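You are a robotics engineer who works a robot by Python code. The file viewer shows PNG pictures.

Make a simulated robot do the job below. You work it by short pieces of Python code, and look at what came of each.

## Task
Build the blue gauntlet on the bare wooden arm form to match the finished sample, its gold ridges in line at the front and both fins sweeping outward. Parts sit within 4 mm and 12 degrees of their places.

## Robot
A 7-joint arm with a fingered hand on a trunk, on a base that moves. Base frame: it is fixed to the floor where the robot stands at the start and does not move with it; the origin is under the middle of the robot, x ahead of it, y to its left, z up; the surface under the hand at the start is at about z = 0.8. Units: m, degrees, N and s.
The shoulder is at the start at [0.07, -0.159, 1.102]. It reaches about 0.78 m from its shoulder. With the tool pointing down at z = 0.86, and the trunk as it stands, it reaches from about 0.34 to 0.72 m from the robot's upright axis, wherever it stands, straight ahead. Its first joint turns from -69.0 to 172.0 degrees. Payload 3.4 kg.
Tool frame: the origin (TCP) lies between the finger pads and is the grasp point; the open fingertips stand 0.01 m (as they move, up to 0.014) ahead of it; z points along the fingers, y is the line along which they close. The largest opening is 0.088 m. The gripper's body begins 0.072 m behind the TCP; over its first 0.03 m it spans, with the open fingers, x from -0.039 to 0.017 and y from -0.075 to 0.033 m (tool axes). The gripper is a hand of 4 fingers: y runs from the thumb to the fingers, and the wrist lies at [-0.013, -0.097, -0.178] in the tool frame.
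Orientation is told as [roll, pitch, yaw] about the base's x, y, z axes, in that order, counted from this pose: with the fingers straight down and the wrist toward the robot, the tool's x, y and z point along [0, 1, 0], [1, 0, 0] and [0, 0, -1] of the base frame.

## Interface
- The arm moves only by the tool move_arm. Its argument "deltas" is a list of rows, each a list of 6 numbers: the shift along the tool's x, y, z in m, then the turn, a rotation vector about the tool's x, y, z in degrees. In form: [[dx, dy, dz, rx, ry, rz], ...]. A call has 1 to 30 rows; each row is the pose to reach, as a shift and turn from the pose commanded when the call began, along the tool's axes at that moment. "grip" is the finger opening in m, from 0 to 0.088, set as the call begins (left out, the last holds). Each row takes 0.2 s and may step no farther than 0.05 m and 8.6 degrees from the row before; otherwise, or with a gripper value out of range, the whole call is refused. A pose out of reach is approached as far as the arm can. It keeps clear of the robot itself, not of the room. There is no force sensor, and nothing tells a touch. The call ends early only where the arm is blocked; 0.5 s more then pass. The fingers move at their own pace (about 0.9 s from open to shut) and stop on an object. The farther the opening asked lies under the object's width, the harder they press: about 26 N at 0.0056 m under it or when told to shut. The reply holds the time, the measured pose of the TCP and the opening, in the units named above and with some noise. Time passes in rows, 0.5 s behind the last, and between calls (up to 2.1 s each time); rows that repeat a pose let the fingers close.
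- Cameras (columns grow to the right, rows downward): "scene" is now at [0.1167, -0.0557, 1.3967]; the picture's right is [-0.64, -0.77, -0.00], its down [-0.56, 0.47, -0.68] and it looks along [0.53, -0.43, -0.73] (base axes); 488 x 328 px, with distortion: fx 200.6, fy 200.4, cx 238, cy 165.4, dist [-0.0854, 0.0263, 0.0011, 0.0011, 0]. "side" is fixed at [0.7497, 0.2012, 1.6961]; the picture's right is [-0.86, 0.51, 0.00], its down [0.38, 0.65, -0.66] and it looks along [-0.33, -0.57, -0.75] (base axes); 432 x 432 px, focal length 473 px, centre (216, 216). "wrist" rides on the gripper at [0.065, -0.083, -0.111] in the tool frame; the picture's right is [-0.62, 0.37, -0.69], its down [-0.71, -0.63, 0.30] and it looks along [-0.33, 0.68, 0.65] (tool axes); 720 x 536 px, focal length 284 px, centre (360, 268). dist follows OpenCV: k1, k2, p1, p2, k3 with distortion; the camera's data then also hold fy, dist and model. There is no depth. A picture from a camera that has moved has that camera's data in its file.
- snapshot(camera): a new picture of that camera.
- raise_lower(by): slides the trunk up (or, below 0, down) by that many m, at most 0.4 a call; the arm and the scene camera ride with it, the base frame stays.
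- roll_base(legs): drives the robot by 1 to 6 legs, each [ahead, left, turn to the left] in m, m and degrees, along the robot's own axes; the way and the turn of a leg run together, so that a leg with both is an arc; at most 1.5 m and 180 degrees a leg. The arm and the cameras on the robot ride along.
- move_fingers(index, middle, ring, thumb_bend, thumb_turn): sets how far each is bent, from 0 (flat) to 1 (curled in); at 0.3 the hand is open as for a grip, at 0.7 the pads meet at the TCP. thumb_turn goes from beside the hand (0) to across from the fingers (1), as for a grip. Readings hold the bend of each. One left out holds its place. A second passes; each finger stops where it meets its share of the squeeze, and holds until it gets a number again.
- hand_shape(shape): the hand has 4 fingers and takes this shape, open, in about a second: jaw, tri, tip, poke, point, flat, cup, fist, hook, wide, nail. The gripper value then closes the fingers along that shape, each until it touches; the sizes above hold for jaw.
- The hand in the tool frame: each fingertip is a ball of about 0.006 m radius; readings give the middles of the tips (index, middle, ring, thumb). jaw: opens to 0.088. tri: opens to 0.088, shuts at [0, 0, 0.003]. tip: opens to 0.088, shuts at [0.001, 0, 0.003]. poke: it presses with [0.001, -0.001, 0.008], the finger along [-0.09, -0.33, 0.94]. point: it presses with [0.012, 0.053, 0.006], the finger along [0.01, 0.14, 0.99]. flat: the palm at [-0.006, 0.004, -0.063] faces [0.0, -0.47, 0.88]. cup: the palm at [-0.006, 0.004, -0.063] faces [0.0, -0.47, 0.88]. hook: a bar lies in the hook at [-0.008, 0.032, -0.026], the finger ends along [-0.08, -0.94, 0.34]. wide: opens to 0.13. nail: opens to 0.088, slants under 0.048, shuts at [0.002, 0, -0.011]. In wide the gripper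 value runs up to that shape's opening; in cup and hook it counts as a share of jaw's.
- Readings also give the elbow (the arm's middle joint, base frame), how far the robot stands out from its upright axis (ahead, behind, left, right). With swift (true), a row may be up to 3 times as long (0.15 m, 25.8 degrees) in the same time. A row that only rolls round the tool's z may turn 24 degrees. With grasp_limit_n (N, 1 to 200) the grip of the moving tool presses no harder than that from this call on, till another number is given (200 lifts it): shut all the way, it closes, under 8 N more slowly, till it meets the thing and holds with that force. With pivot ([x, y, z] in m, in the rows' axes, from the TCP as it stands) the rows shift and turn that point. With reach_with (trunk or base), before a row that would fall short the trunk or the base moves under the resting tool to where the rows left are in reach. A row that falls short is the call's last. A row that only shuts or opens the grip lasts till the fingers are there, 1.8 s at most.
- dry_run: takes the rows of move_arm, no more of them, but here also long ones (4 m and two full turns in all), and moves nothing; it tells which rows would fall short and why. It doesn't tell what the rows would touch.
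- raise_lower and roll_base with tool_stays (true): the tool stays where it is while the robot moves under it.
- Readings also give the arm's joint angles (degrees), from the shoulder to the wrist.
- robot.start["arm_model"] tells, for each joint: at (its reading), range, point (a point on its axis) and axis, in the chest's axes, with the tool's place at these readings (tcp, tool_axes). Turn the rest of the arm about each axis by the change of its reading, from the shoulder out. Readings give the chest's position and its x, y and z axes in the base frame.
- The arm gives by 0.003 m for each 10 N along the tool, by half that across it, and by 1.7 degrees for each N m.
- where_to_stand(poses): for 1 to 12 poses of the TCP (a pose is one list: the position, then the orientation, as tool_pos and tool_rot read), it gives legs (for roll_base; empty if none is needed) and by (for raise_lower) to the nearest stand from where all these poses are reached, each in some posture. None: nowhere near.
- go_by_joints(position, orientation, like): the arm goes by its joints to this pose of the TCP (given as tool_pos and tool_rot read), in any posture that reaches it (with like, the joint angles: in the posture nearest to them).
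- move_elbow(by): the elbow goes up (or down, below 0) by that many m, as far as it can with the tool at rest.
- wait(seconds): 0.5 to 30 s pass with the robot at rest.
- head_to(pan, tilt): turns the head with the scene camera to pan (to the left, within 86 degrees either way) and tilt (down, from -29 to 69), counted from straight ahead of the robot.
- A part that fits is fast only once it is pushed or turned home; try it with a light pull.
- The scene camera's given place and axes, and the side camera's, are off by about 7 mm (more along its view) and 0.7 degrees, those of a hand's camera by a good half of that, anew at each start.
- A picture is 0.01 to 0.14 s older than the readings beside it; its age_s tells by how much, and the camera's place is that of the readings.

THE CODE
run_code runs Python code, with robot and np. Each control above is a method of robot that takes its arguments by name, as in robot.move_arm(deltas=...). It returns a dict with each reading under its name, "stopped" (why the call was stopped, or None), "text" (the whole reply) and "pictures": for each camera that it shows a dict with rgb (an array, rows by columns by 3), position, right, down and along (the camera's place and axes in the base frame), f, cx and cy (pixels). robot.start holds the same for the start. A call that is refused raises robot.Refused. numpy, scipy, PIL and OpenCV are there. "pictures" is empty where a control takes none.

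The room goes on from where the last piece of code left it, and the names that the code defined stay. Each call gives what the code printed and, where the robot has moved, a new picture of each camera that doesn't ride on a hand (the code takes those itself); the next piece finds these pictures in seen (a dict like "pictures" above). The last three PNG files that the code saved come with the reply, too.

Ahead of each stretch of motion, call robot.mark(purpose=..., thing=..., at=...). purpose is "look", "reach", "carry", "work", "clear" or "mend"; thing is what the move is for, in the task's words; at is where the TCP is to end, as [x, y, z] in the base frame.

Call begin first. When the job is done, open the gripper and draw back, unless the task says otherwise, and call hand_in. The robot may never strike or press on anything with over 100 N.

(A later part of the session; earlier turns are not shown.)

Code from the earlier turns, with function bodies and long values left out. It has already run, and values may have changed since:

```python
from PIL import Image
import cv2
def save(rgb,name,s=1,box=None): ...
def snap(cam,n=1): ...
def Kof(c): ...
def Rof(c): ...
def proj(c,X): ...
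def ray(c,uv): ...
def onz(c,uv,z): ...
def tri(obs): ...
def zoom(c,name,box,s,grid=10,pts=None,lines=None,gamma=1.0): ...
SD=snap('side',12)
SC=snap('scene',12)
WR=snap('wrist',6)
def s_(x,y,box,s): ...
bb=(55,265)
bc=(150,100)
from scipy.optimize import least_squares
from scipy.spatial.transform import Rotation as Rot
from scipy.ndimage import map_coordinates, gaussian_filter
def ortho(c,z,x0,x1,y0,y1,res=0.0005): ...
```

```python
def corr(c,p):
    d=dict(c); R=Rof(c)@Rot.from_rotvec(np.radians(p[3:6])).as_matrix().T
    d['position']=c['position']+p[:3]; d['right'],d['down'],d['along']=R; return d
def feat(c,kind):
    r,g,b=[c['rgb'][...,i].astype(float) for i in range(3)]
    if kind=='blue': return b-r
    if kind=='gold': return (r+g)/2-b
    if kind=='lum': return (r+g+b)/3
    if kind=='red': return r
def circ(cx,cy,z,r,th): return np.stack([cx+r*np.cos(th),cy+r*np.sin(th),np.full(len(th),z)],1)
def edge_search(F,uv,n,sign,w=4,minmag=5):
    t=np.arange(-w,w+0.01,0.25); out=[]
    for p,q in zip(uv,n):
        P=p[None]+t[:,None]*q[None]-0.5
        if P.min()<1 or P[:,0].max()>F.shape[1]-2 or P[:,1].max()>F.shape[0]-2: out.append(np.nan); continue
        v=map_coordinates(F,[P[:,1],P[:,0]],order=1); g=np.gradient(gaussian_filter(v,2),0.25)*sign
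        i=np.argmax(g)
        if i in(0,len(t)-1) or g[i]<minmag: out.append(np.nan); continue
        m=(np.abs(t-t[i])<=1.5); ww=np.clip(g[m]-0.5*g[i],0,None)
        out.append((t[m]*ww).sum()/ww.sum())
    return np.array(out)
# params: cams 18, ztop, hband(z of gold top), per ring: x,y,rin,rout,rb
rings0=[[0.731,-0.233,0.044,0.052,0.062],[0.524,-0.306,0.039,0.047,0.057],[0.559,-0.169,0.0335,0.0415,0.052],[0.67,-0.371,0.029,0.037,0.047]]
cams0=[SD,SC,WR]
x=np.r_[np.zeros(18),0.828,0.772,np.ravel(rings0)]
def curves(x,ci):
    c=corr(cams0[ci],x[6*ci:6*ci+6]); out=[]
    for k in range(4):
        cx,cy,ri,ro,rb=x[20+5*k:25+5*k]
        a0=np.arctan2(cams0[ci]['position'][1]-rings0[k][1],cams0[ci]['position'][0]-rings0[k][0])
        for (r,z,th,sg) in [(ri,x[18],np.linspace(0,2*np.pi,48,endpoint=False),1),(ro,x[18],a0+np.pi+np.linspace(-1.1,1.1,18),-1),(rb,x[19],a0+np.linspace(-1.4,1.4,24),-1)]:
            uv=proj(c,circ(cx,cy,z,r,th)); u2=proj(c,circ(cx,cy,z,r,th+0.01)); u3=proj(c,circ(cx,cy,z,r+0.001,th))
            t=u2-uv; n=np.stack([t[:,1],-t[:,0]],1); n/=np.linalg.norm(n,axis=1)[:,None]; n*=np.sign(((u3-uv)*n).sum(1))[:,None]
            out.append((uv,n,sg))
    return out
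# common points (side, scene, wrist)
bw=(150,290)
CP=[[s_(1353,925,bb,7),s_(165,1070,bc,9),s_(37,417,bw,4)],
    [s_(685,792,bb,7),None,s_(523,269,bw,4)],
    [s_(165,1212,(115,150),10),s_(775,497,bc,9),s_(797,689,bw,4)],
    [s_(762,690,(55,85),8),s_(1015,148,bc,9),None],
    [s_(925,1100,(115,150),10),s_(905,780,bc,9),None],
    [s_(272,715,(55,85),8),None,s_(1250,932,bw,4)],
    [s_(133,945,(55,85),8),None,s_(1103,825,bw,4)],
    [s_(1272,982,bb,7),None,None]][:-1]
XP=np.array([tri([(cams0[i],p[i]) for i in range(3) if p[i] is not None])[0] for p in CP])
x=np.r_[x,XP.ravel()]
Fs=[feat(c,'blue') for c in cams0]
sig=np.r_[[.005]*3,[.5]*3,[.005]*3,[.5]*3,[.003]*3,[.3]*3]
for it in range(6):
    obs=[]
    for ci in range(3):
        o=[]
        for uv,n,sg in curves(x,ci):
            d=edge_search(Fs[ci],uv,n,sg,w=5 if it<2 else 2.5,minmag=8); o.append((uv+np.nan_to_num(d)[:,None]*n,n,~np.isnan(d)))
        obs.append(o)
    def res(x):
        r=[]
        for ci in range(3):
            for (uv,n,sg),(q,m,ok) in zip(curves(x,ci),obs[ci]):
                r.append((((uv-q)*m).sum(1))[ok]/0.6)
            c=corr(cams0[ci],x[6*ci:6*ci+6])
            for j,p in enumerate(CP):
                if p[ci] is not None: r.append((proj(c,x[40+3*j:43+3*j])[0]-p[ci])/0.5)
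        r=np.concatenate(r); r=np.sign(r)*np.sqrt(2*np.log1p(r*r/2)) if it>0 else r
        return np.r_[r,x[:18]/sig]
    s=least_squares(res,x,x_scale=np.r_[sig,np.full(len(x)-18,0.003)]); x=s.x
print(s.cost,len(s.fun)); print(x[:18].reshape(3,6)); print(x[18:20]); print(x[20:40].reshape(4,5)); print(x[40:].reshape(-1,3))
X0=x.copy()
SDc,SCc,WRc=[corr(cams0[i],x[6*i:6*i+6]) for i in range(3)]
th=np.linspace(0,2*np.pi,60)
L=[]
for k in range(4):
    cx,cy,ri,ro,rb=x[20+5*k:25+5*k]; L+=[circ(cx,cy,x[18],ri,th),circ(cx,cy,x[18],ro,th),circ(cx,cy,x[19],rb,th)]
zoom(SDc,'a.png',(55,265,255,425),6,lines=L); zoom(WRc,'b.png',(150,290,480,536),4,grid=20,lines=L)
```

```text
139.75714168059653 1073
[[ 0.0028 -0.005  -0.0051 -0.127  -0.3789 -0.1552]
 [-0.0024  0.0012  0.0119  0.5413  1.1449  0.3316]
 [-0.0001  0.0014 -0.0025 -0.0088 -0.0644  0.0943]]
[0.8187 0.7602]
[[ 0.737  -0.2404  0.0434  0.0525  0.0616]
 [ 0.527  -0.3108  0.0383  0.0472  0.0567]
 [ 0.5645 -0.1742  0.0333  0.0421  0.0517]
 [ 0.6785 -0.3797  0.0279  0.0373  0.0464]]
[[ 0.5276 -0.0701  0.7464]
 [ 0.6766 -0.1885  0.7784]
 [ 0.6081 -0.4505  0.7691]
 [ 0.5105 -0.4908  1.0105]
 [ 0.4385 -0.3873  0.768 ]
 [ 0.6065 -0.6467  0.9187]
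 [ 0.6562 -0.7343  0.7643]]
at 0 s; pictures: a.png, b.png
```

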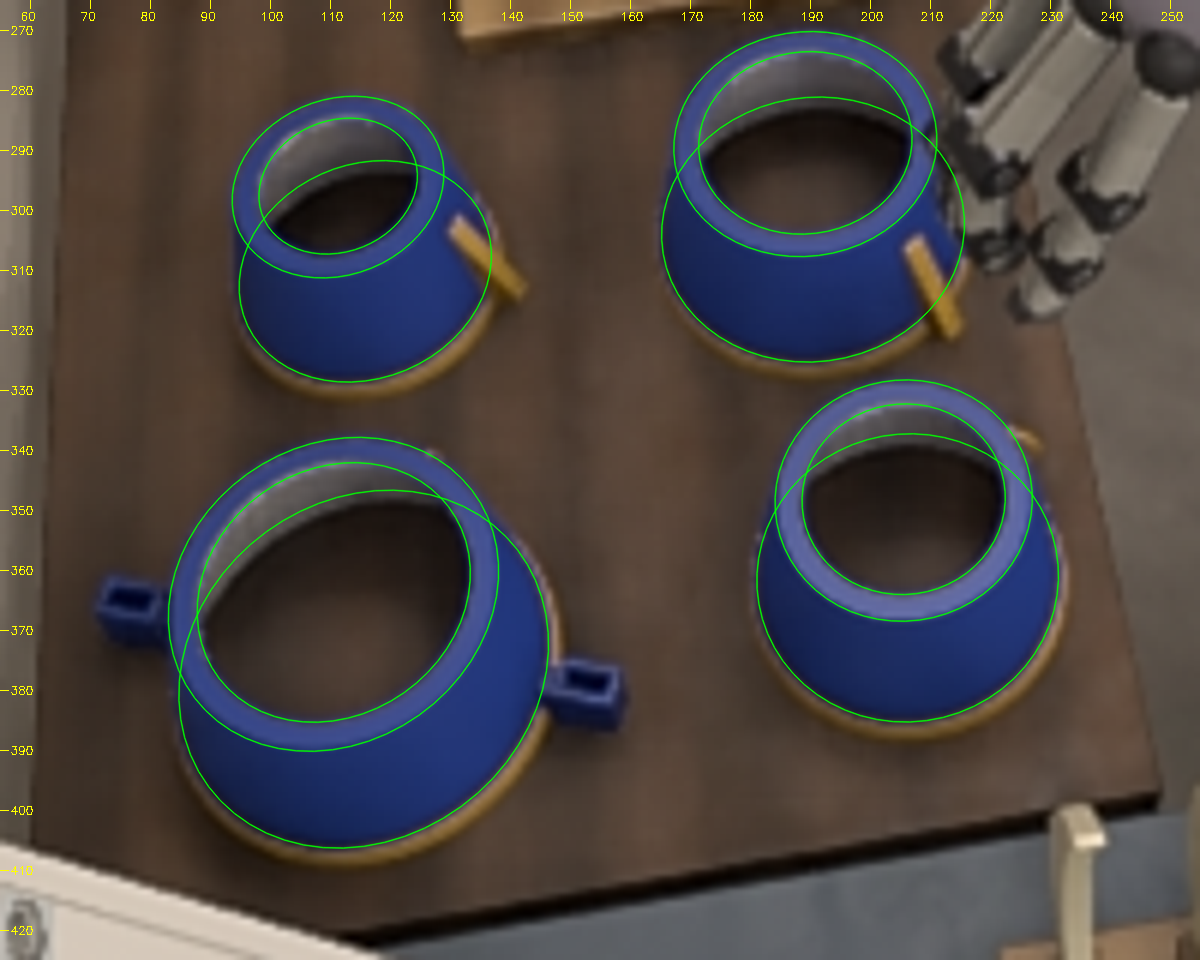

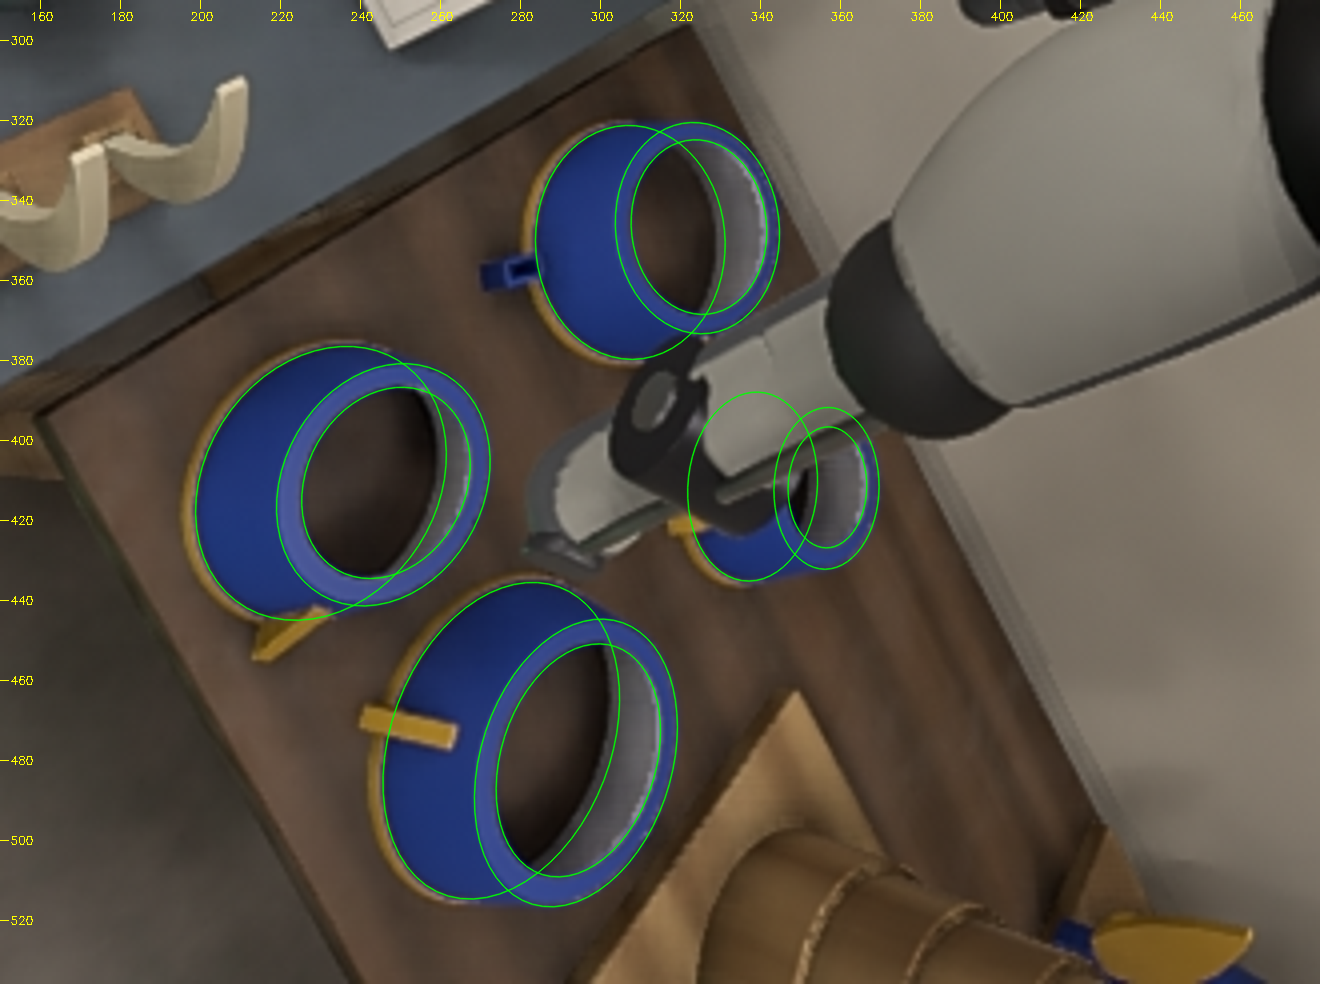

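```python
def rz(c,uvs,cx,cy):
    # fit r,z of a circle about a known axis to pixel points
    def f(p): 
        return [np.hypot(*(onz(c,u,p[1])[:2]-[cx,cy]))-p[0] for u in uvs]
    best=min((least_squares(f,[0.04,z0]) for z0 in (0.8,0.9,1.0)),key=lambda s:s.cost)
    return best.x,np.round(best.fun*1000,1)
bf=(115,150)
F=lambda pts:[s_(a,b,bf,10) for a,b in pts]
top=F([(350,117),(440,137),(487,200),(450,272),(345,310),(250,288),(217,230),(250,153)])
print([onz(SDc,u,1.0105) for u in top])
def fitc(P):
    P=np.array(P)[:,:2]; s=least_squares(lambda p:np.hypot(*(P-p[:2]).T)-p[2],[*P.mean(0),0.03]); return s.x,np.round(s.fun*1000,1)
print('top',fitc([onz(SDc,u,1.0105) for u in top]))
base=F([(245,940),(300,1020),(370,1060),(440,1071),(520,1055),(600,1005),(648,925)])
print('base',fitc([onz(SDc,u,0.7686) for u in base]))
cx,cy=0.5105,-0.4908
steps=[F([(225,320),(270,360),(345,376),(430,355),(490,305),(512,235)]),
F([(220,490),(280,548),(365,572),(450,552),(525,497),(556,425)]),
F([(235,660),(300,725),(390,748),(480,727),(565,672),(601,590)]),
F([(250,830),(330,893),(430,910),(520,888),(600,825),(634,735)])]
for s in steps: print(rz(SDc,s,cx,cy))
# sample
bs=(55,85); G=lambda pts:[s_(a,b,bs,8) for a,b in pts]
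stop=G([(215,123),(280,140),(308,185),(270,235),(190,252),(130,232),(112,195),(145,143)])
sx,e=fitc([onz(SDc,u,1.0105) for u in stop]); print('sample top',sx,e)
for s in [G([(100,400),(150,447),(225,462),(310,447),(380,405),(408,362)]),G([(125,545),(180,588),(260,603),(350,583),(425,535),(450,492)]),G([(147,665),(200,715),(350,730),(430,700),(480,650),(495,610)]),G([(167,790),(220,842),(290,862),(400,855),(480,815),(535,730)])]:
    print(rz(SDc,s,sx[0],sx[1]))
print('sample top ring',rz(SDc,G([(90,215),(120,265),(190,285),(280,268),(335,225),(335,175),(300,145)]),sx[0],sx[1]))
pl=[onz(SDc,u,0.7686) for u in F([(165,1212),(925,1100),(835,640),(140,735)])]; print(np.array(pl))
for i in range(4):
    d=pl[(i+1)%4]-pl[i]; print(np.linalg.norm(d),np.degrees(np.arctan2(d[1],d[0])))
tb=[onz(SDc,u,0.752) for u in [s_(1353,925,bb,7),s_(1103,425,bs,8)]]; d=tb[1]-tb[0]; print(tb,np.degrees(np.arctan2(d[1],d[0])))
print('ridges')
for k,o in {1:[(SDc,s_(1110,385,bb,7)),(SCc,s_(555,862,bc,9)),(WRc,s_(364,715,bw,4))],
  11:[(SDc,s_(1066,284,bb,7)),(SCc,s_(567,778,bc,9)),(WRc,s_(456,738,bw,4))],
  2:[(SCc,s_(445,932,bc,9)),(WRc,s_(260,655,bw,4)),(SDc,s_(1212,520,bb,7))],12:[(SCc,s_(402,857,bc,9)),(WRc,s_(322,610,bw,4))],
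  3:[(SDc,s_(608,338,bb,7)),(SCc,s_(565,582,bc,9)),(WRc,s_(671,526,bw,4))],13:[(SDc,s_(532,262,bb,7)),(SCc,s_(561,497,bc,9))],
  10:[(SDc,s_(505,528,bb,7)),(SCc,s_(380,505,bc,9))]}.items():
    X,e=tri(o); c=X0[20+5*(k%10):22+5*(k%10)]; d=X[:2]-c
    print(k,X,e,np.hypot(*d),np.degrees(np.arctan2(d[1],d[0])))
s1=onz(SDc,s_(685,792,bb,7),0.7784); s2=onz(SDc,s_(152,698,bb,7),0.7784); d=s2-s1; print(s1,s2,(s1+s2)/2,np.linalg.norm(d),np.degrees(np.arctan2(d[1],d[0])))
```

```text
[array([ 0.4984, -0.5177,  1.0105]), array([ 0.4848, -0.5023,  1.0105]), array([ 0.4848, -0.4799,  1.0105]), array([ 0.5009, -0.4647,  1.0105]), array([ 0.5241, -0.4657,  1.0105]), array([ 0.5381, -0.4815,  1.0105]), array([ 0.5368, -0.5007,  1.0105]), array([ 0.5212, -0.5185,  1.0105])]
top (array([ 0.5108, -0.4914,  0.0286]), array([ 0.5, -0.4, -0.2, -0. ,  0.3,  0.4, -1. ,  0.4]))
base (array([ 0.5101, -0.4987,  0.05  ]), array([ 0.7, -1.3, -0.2,  0.7,  0.4, -0.2, -0.2]))
(array([0.0317, 0.9955]), array([-0.5,  0.5,  0.8, -0.3, -1.2,  0.7]))
(array([0.037 , 0.9417]), array([ 0.9,  0.3,  1.3, -0.6, -1.7, -0.3]))
(array([0.0424, 0.8893]), array([-0.2,  0.3,  1. , -0.8, -0.6,  0.3]))
(array([0.7284, 1.691 ]), array([0., 0., 0., 0., 0., 0.]))
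sample top [ 0.5585 -0.7718  0.0305] [ 1.7 -1.9 -1.3  1.9  1.1 -1.3 -1.8  1.8]
(array([0.0481, 0.9455]), array([ 0.5,  0.2,  0.5,  0. , -0.6, -0.6]))
(array([0.0536, 0.8941]), array([ 1.4,  0.9,  1.3, -0.5, -1.3, -1.8]))
(array([0.9872, 1.691 ]), array([0., 0., 0., 0., 0., 0.]))
(array([0.9872, 1.691 ]), array([0., 0., 0., 0., 0., 0.]))
sample top ring (array([0.0371, 1.0026]), array([ 0.1, -1.4, -0.3,  0.7,  1. , -0.2,  0.2]))
[[ 0.6079 -0.4507  0.7686]
 [ 0.4387 -0.3871  0.7686]
 [ 0.3859 -0.5257  0.7686]
 [ 0.5537 -0.5887  0.7686]]
0.18073602878729622 159.4134789283218
0.14829366091815366 -110.85025646467108
0.17920743985427295 -20.56392309674639
0.148237901580126 68.55878967996995
[array([ 0.5292, -0.0692,  0.752 ]), array([ 0.2433, -0.8177,  0.752 ])] -110.90442865459518
ridges
1 [ 0.5046 -0.2466  0.7588] [array([-0.1,  0.2]), array([-0.1,  0.1]), array([0.2, 0.4])] 0.06798393104271583 109.30580524625636
11 [ 0.5102 -0.2626  0.8026] [array([-0., -0.]), array([ 0.1, -0.3]), array([-1., -0.])] 0.05108390736205237 109.2656030751737
2 [ 0.5022 -0.1908  0.7633] [array([-0.1,  0. ]), array([-0.6,  0.1]), array([-0.4, -0.3])] 0.06443925052334859 -165.0525633674443
12 [ 0.5211 -0.1885  0.7988] [array([-0.,  0.]), array([0., 0.])] 0.04565410222436515 -161.74409211959227
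3 [ 0.6331 -0.3407  0.7615] [array([-0.1,  0.1]), array([-0. , -0.1]), array([-0.1,  0.3])] 0.059870458429400815 139.3047228955943
13 [ 0.6469 -0.3528  0.8016] [array([0.2, 0.3]), array([ 0.1, -0.1])] 0.041433578659640195 139.5462136491072
10 [ 0.6902 -0.2775  0.8061] [array([-0.8, -1.3]), array([-0.4,  0.6])] 0.05969930438650344 -141.5890428656462
[ 0.6766 -0.1889  0.7784] [ 0.7964 -0.2921  0.7784] [ 0.7365 -0.2405  0.7784] 0.1581103412274973 -40.7657167310985
at 0 s; pictures: none, as the robot has not moved
```

```python
R0=np.array([[0,1,0],[1,0,0],[0,0,-1.]]).T
def rpy2R(rpy): return Rot.from_euler('xyz',rpy,degrees=True).as_matrix()@R0
def R2rpy(R): return Rot.from_matrix(R@R0.T).as_euler('xyz',degrees=True)
st=robot.start
Tp=np.array(st['tool_pos']); TR=rpy2R(st['tool_rot'])
def intool(c,p,R):
    d=dict(c); d['position']=R.T@(c['position']-p)
    for k in('right','down','along'): d[k]=R.T@c[k]
    return d
WT=intool(WR,Tp,TR); print({k:WT[k] for k in('position','right','down','along')})
def handplane(c,x=0.006,res=0.0002):
    ys=np.arange(-0.12,0.11,res); zs=np.arange(0.03,-0.16,-res)
    Z,Y=np.meshgrid(zs,ys,indexing='ij')
    uv=proj(c,np.stack([np.full(Y.size,x),Y.ravel(),Z.ravel()],1)).reshape(Y.shape+(2,)).astype(np.float32)-0.5
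    a=cv2.remap(np.clip(c['rgb'],0,255).astype(np.uint8),uv[...,0],uv[...,1],cv2.INTER_CUBIC)
    a=np.clip(255*(a/255.)**0.7,0,255).astype(np.uint8)
    for z in np.arange(-0.16,0.03,0.02):
        r=int((0.03-z)/res); cv2.line(a,(0,r),(a.shape[1],r),(255,255,0),1); cv2.putText(a,'%.2f'%z,(4,r-4),0,0.5,(255,255,0),1)
    for y in np.arange(-0.12,0.11,0.02):
        r=int((y+0.12)/res); cv2.line(a,(r,0),(r,a.shape[0]),(255,255,0),1); cv2.putText(a,'%.2f'%y,(r+2,14),0,0.5,(255,255,0),1)
    return a
Image.fromarray(handplane(WT)).save('a.png')
tips=np.array(st['fingertips'])@TR.T+Tp
zoom(SDc,'b.png',(195,170,330,330),7,pts=tips,gamma=0.7)
zoom(SCc,'c.png',(0,40,130,150),9,pts=tips,gamma=0.6)
```

```text
{'position': array([ 0.0663, -0.083 , -0.1113]), 'right': array([-0.6191,  0.3682, -0.6936]), 'down': array([-0.7147, -0.6302,  0.3036]), 'along': array([-0.3253,  0.6837,  0.6533])}
at 0 s; pictures: a.png, b.png, c.png
```

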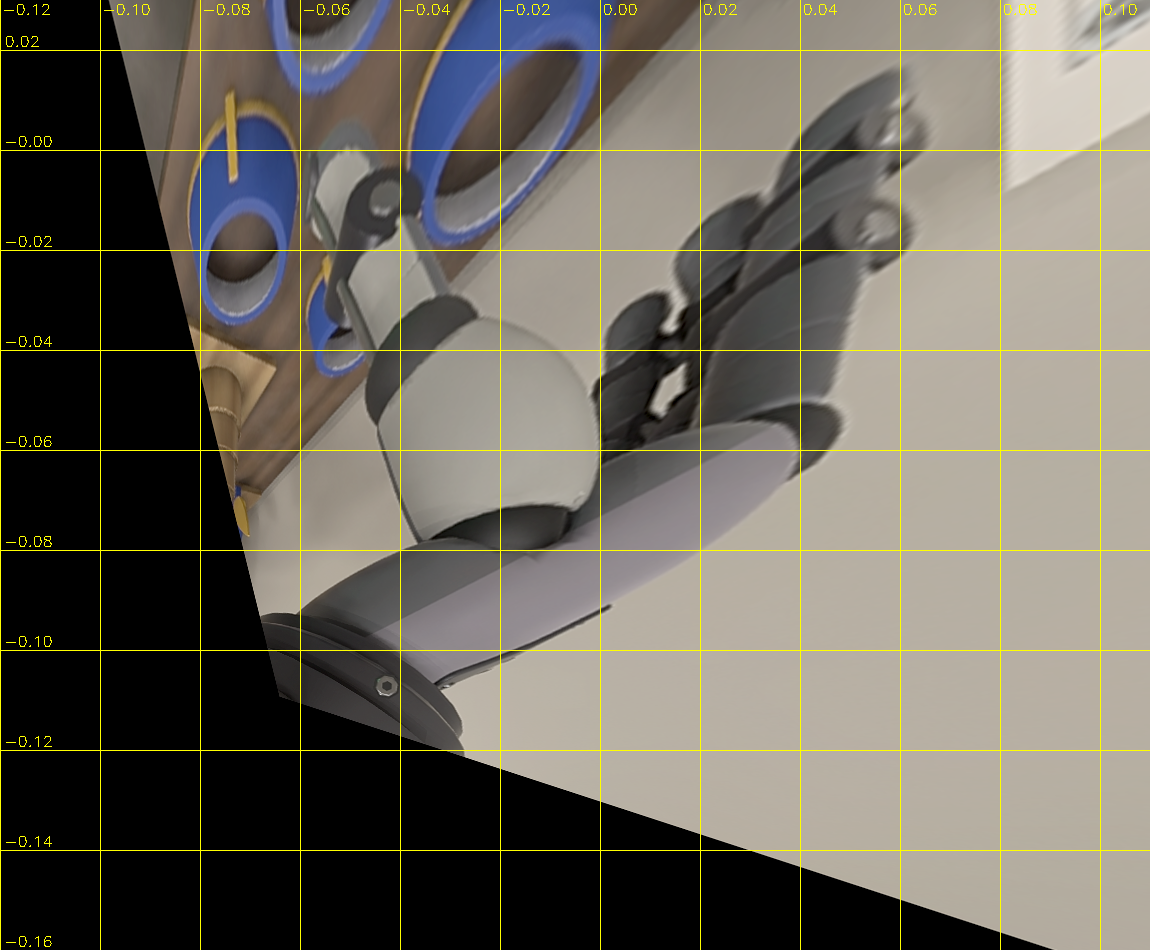

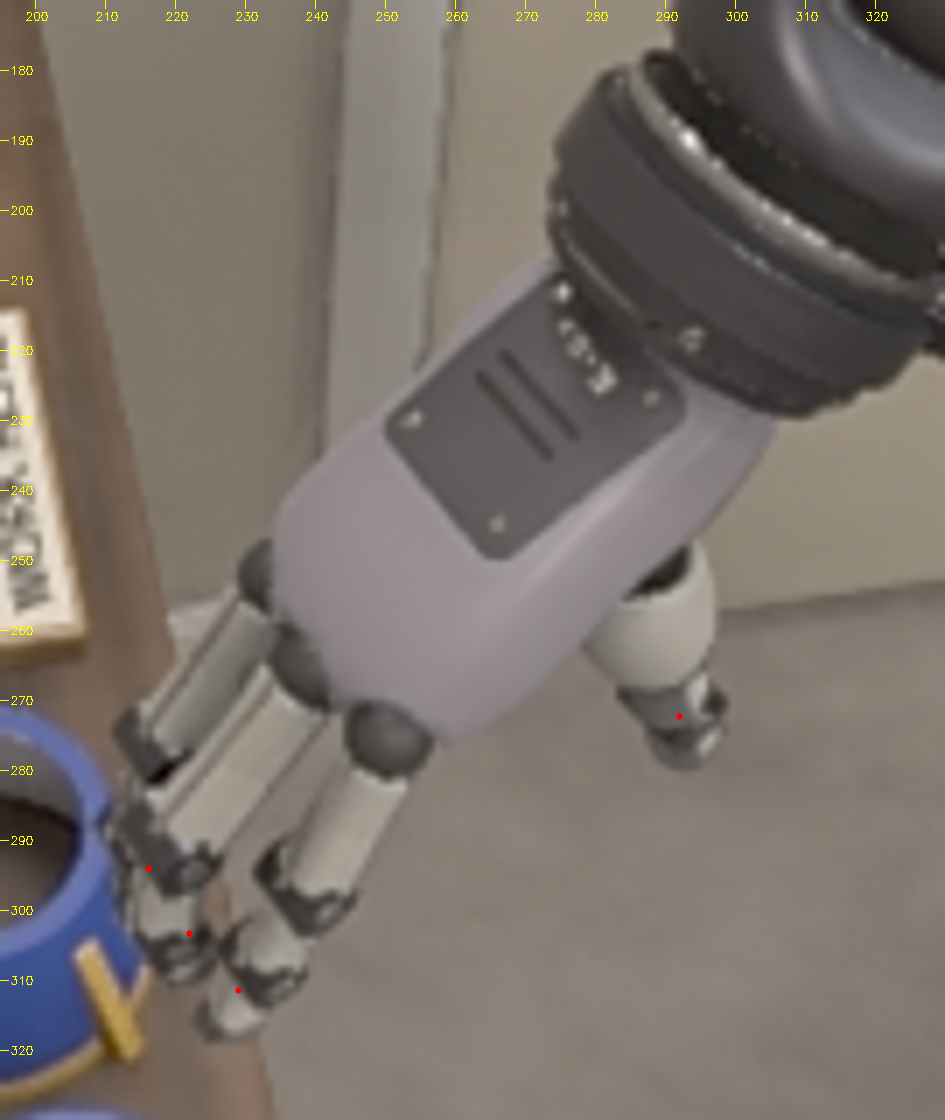

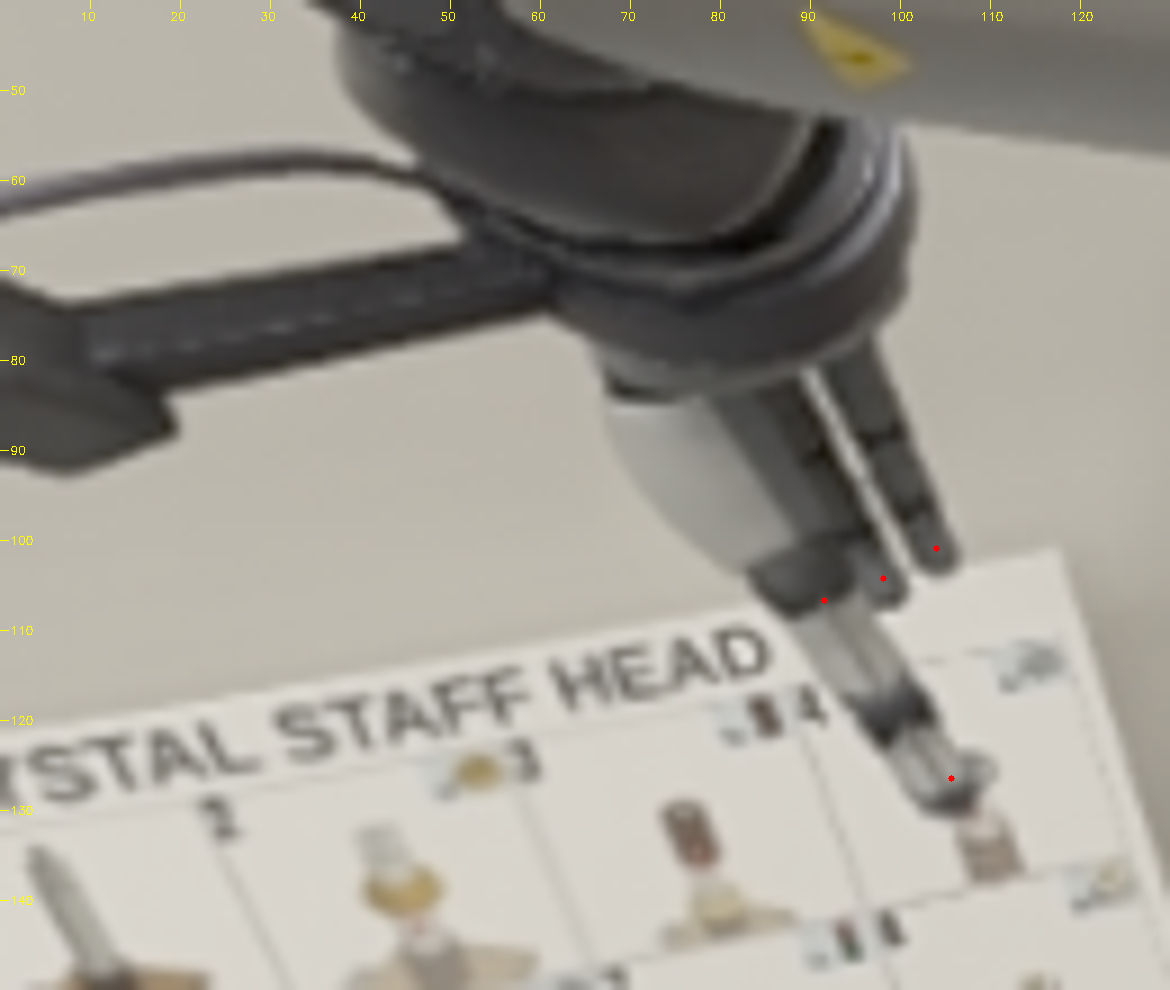

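```python
def Rpa(psi,al):
    p,a=np.radians([psi,al]); z=np.array([np.cos(a)*np.cos(p),np.cos(a)*np.sin(p),-np.sin(a)]); x=np.array([np.sin(a)*np.cos(p),np.sin(a)*np.sin(p),np.cos(a)])
    return np.stack([x,np.cross(z,x),z],1)
def show(r,keys=('stopped','clock','tool_pos','tool_rot','opening','bend','fingertips','joint angles','elbow','trunk travel left (down, up)','robot x, y, heading','chest position')):
    for k in keys: print(k,r.get(k))
robot.mark(purpose='reach',thing='largest blue ring',at=[0.72,-0.26,0.80])
r=robot.hand_shape(shape='wide'); show(r); print(r['text'])
SD1=snap('side',8); SC1=snap('scene',8); WR1=snap('wrist',4)
def u(a): a=np.radians(a); return np.array([np.cos(a),np.sin(a),0])
FC=np.array([0.5105,-0.4915,0])
def pose(c,z,psi,al,back=0.025):
    p=np.array([c[0],c[1],z])-back*u(psi); return list(np.round(p,4))+list(np.round(R2rpy(Rpa(psi,al)),2))
RG=X0[20:40].reshape(4,5)
for a,b in [(55,-15),(40,-30),(70,0)]:
    print(a,robot.where_to_stand(poses=[pose(RG[0],0.80,a,38),pose(RG[0],0.95,a,38),pose(FC,1.08,b,38),pose(FC,0.825,b,38)]))
Image.fromarray(handplane(intool(WR1,Tp,TR))).save('a.png')
tips=np.array(r['fingertips'])@TR.T+Tp
zoom(corr(SD1,X0[:6]),'b.png',(185,170,330,330),7,pts=tips,gamma=0.7)
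zoom(WR1,'c.png',(200,180,620,536),3,grid=20,pts=tips,gamma=0.7)
```

```text
stopped None
clock 0.9
tool_pos [0.5476, -0.0494, 1.1889]
tool_rot [0.1, 0.1, 0.0]
opening 0.1268
bend [0.14, 0.16, 0.14, 0.0, 1.0]
fingertips [[0.0043, 0.0691, -0.0107], [-0.0085, 0.0692, -0.0103], [-0.0235, 0.0701, -0.0128], [0.0003, -0.0698, -0.0118]]
joint angles [139.5, 26.8, 68.1, 80.5, 104.1, 76.2, -130.1]
elbow [0.2504, -0.2621, 1.2968]
trunk travel left (down, up) [-0.725, 0.115]
robot x, y, heading [0.0004, -0.0007, 0.1]
chest position [0.0016, -0.0, 1.1028]
clock: 0.9
tool_pos: [0.5476, -0.0494, 1.1889]
tool_rot: [0.1, 0.1, 0.0]
opening: 0.1268
shape: wide
bend: [0.14, 0.16, 0.14, 0.0, 1.0]
fingertips: [[0.0043, 0.0691, -0.0107], [-0.0085, 0.0692, -0.0103], [-0.0235, 0.0701, -0.0128], [0.0003, -0.0698, -0.0118]]
joint angles: [139.5, 26.8, 68.1, 80.5, 104.1, 76.2, -130.1]
elbow: [0.2504, -0.2621, 1.2968]
trunk travel left (down, up): [-0.725, 0.115]
robot x, y, heading: [0.0004, -0.0007, 0.1]
stands out: [0.628, 0.225, 0.221, 0.337]
chest position: [0.0016, -0.0, 1.1028]
chest axes: [[1.0, 0.0, -0.0007], [0.0, 1.0, 0.0009], [0.0007, -0.0009, 1.0]]
head pan, tilt: [-39.6, 46.9]
55 {'stopped': None, 'text': 'legs: [[0.075, 0.0, 0.0]]\nby: -0.1', 'legs': [[0.075, 0.0, 0.0]], 'by': -0.1, 'pictures': {}}
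40 {'stopped': None, 'text': 'legs: [[0.075, 0.0, 0.0]]\nby: 0.0', 'legs': [[0.075, 0.0, 0.0]], 'by': 0.0, 'pictures': {}}
70 {'stopped': None, 'text': 'legs: [[0.15, 0.0, 0.0]]\nby: 0.0', 'legs': [[0.15, 0.0, 0.0]], 'by': 0.0, 'pictures': {}}
at 1 s; pictures: scene, side, a.png, b.png, c.png
```

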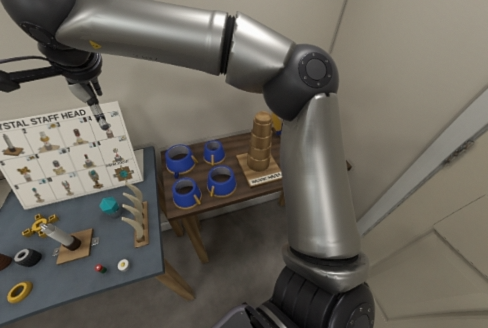

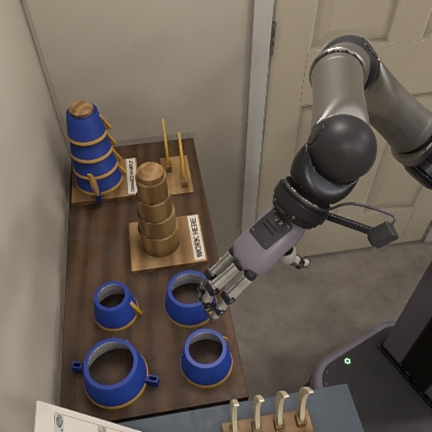

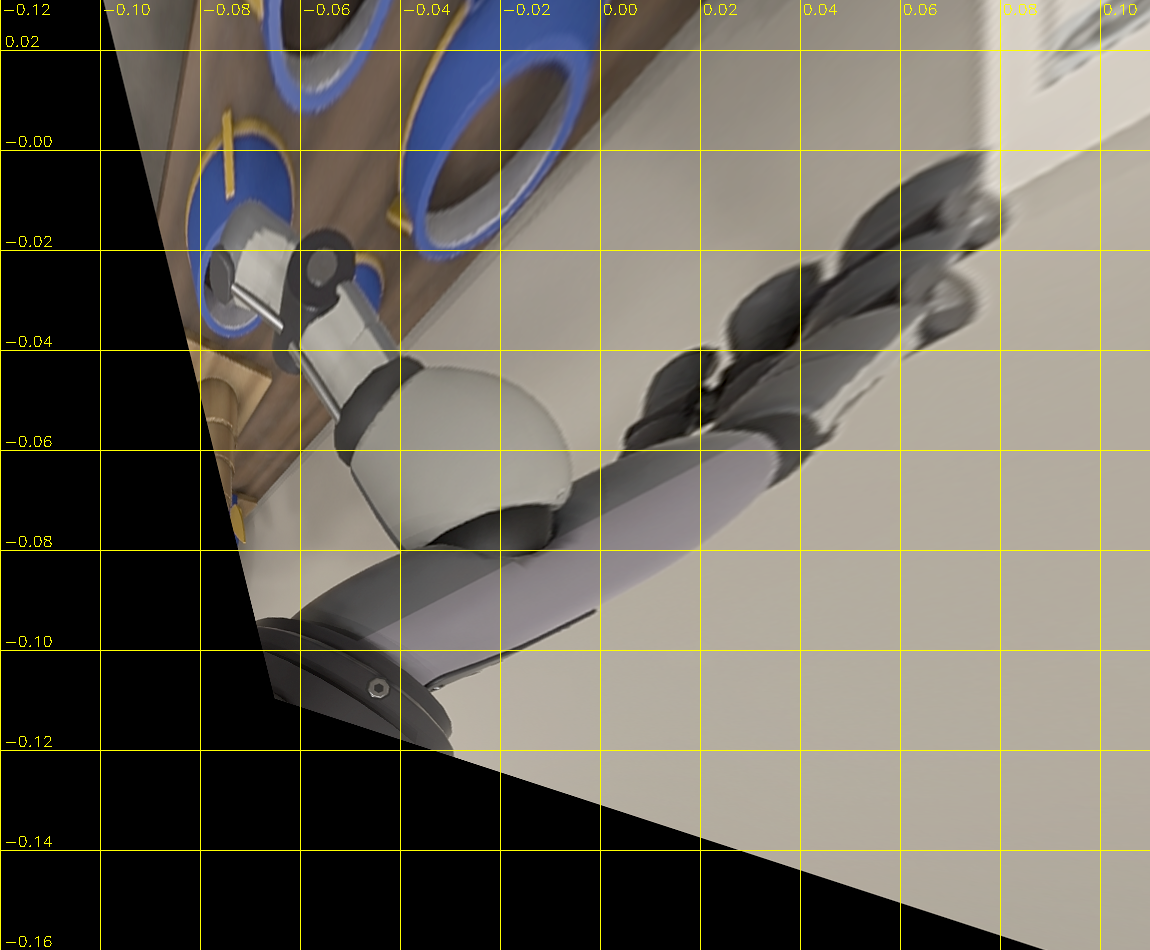

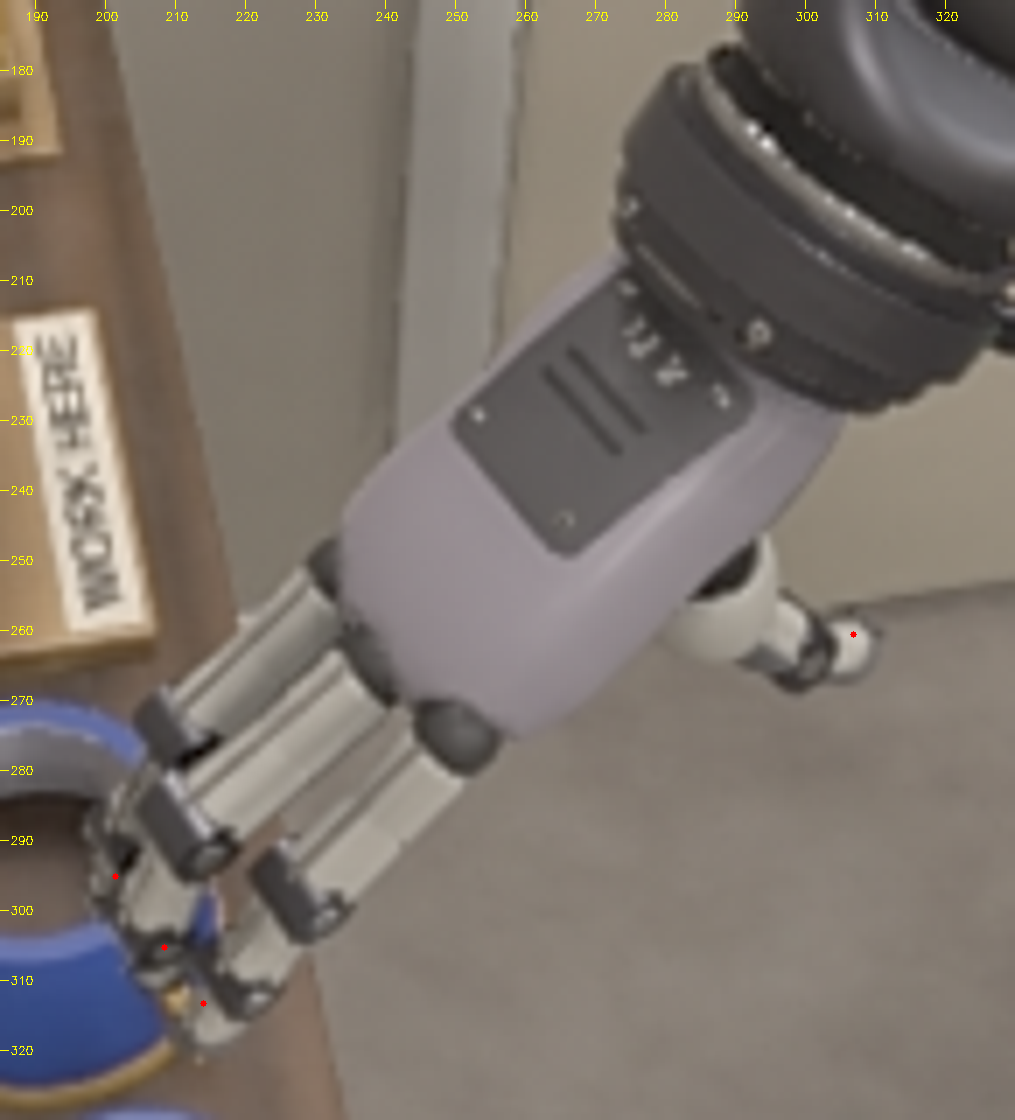

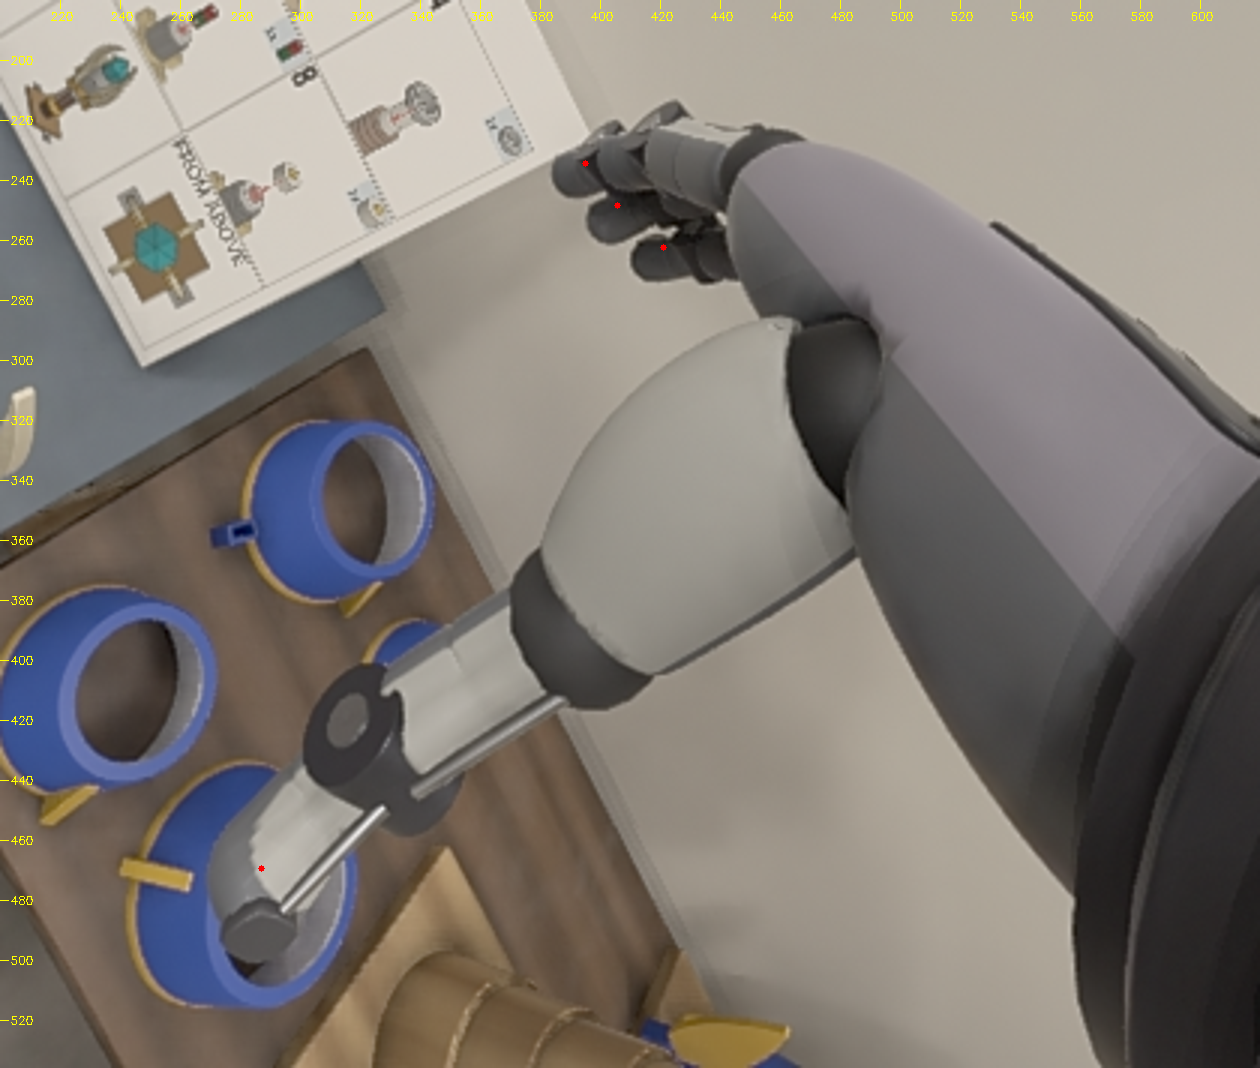

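```python
E1=u(-20.8); E2=u(69.2); EZ=np.array([0,0,1.])
def plane_img(c,o,a,b,ar,br,res=0.0003,g=0.02,gamma=0.7):
    As=np.arange(ar[0],ar[1],res); Bs=np.arange(br[1],br[0],-res)
    B,A=np.meshgrid(Bs,As,indexing='ij')
    X=np.asarray(o)[None]+A.reshape(-1,1)*a+B.reshape(-1,1)*b
    uv=proj(c,X).reshape(A.shape+(2,)).astype(np.float32)-0.5
    im=cv2.remap(np.clip(c['rgb'],0,255).astype(np.uint8),uv[...,0],uv[...,1],cv2.INTER_CUBIC)
    im=np.clip(255*(im/255.)**gamma,0,255).astype(np.uint8); ov=im.copy()
    for z in np.arange(np.ceil(br[0]/g)*g,br[1],g):
        r=int(round((br[1]-z)/res)); cv2.line(ov,(0,r),(im.shape[1],r),(0,255,0),1); cv2.putText(im,'%.3f'%z,(4,r-3),0,0.4,(255,255,0),1)
    for y in np.arange(np.ceil(ar[0]/g)*g,ar[1],g):
        r=int(round((y-ar[0])/res)); cv2.line(ov,(r,0),(r,im.shape[0]),(0,255,0),1); cv2.putText(im,'%.3f'%y,(r+2,12),0,0.4,(255,255,0),1)
    return cv2.addWeighted(im,0.75,ov,0.25,0)
WR1c=corr(WR1,X0[12:18]); SD1c=corr(SD1,X0[:6]); SC1c=corr(SC1,X0[6:12])
SMP=np.array([0.5585,-0.7718,0])
Image.fromarray(np.hstack([plane_img(c,SMP,-E2,EZ,(-0.18,-0.02),(0.74,0.96)) for c in (WR1c,SC1c)])).save('a.png')
print('holders',[onz(SDc,s_(*p,bs,8),0.785) for p in [(1037,765),(910,655)]])
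print('holder plate',[onz(SDc,s_(*p,bs,8),0.760) for p in [(1110,852),(1053,563),(840,585)]])
for p in [(993,378),(862,270)]: print('tip',[onz(SDc,s_(*p,bs,8),z) for z in (0.88,0.89,0.9,0.91)])
print('blue corner',onz(SCc,(490/3,815/3),0.8),onz(SCc,(463/3,440/3),0.8),'leg foot',onz(SCc,(577/3,893/3),0),'side table foot',onz(SCc,(617/3,785/3),0))
print('blue corner side',onz(SDc,(1043/3,1152/3),0.8))
print('base',[onz(SDc,p,0.28) for p in [(310,385),(320,365),(350,340),(385,322)]], onz(SCc,(735/3,910/3),0.28))
print('wall foot',[onz(SDc,p,0.0) for p in [(300,257),(430,241)]])
Image.fromarray(ortho(SCc,0.0,-0.3,1.1,-1.2,0.5,0.0015)).save('b.png')
```

```text
holders [array([ 0.3661, -0.6373,  0.785 ]), array([ 0.3785, -0.7081,  0.785 ])]
holder plate [array([ 0.3538, -0.6104,  0.76  ]), array([ 0.301 , -0.7499,  0.76  ]), array([ 0.3732, -0.7794,  0.76  ])]
tip [array([ 0.3326, -0.7199,  0.88  ]), array([ 0.3378, -0.7086,  0.89  ]), array([ 0.343 , -0.6973,  0.9   ]), array([ 0.3481, -0.686 ,  0.91  ])]
tip [array([ 0.3443, -0.795 ,  0.88  ]), array([ 0.3493, -0.7828,  0.89  ]), array([ 0.3544, -0.7706,  0.9   ]), array([ 0.3594, -0.7584,  0.91  ])]
blue corner [0.3551 0.017  0.8   ] [ 0.8593 -0.1796  0.8   ] leg foot [0.427  0.0391 0.    ] side table foot [ 0.553  -0.1426  0.    ]
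blue corner side [0.3646 0.02   0.8   ]
base [array([ 0.2375, -0.1383,  0.28  ]), array([ 0.1721, -0.1722,  0.28  ]), array([ 0.0367, -0.1888,  0.28  ]), array([-0.105 , -0.1789,  0.28  ])] [ 0.1867 -0.1636  0.28  ]
wall foot [array([-0.1797, -0.6788,  0.    ]), array([-0.7358, -0.4499,  0.    ])]
at 1 s; pictures: a.png, b.png
```

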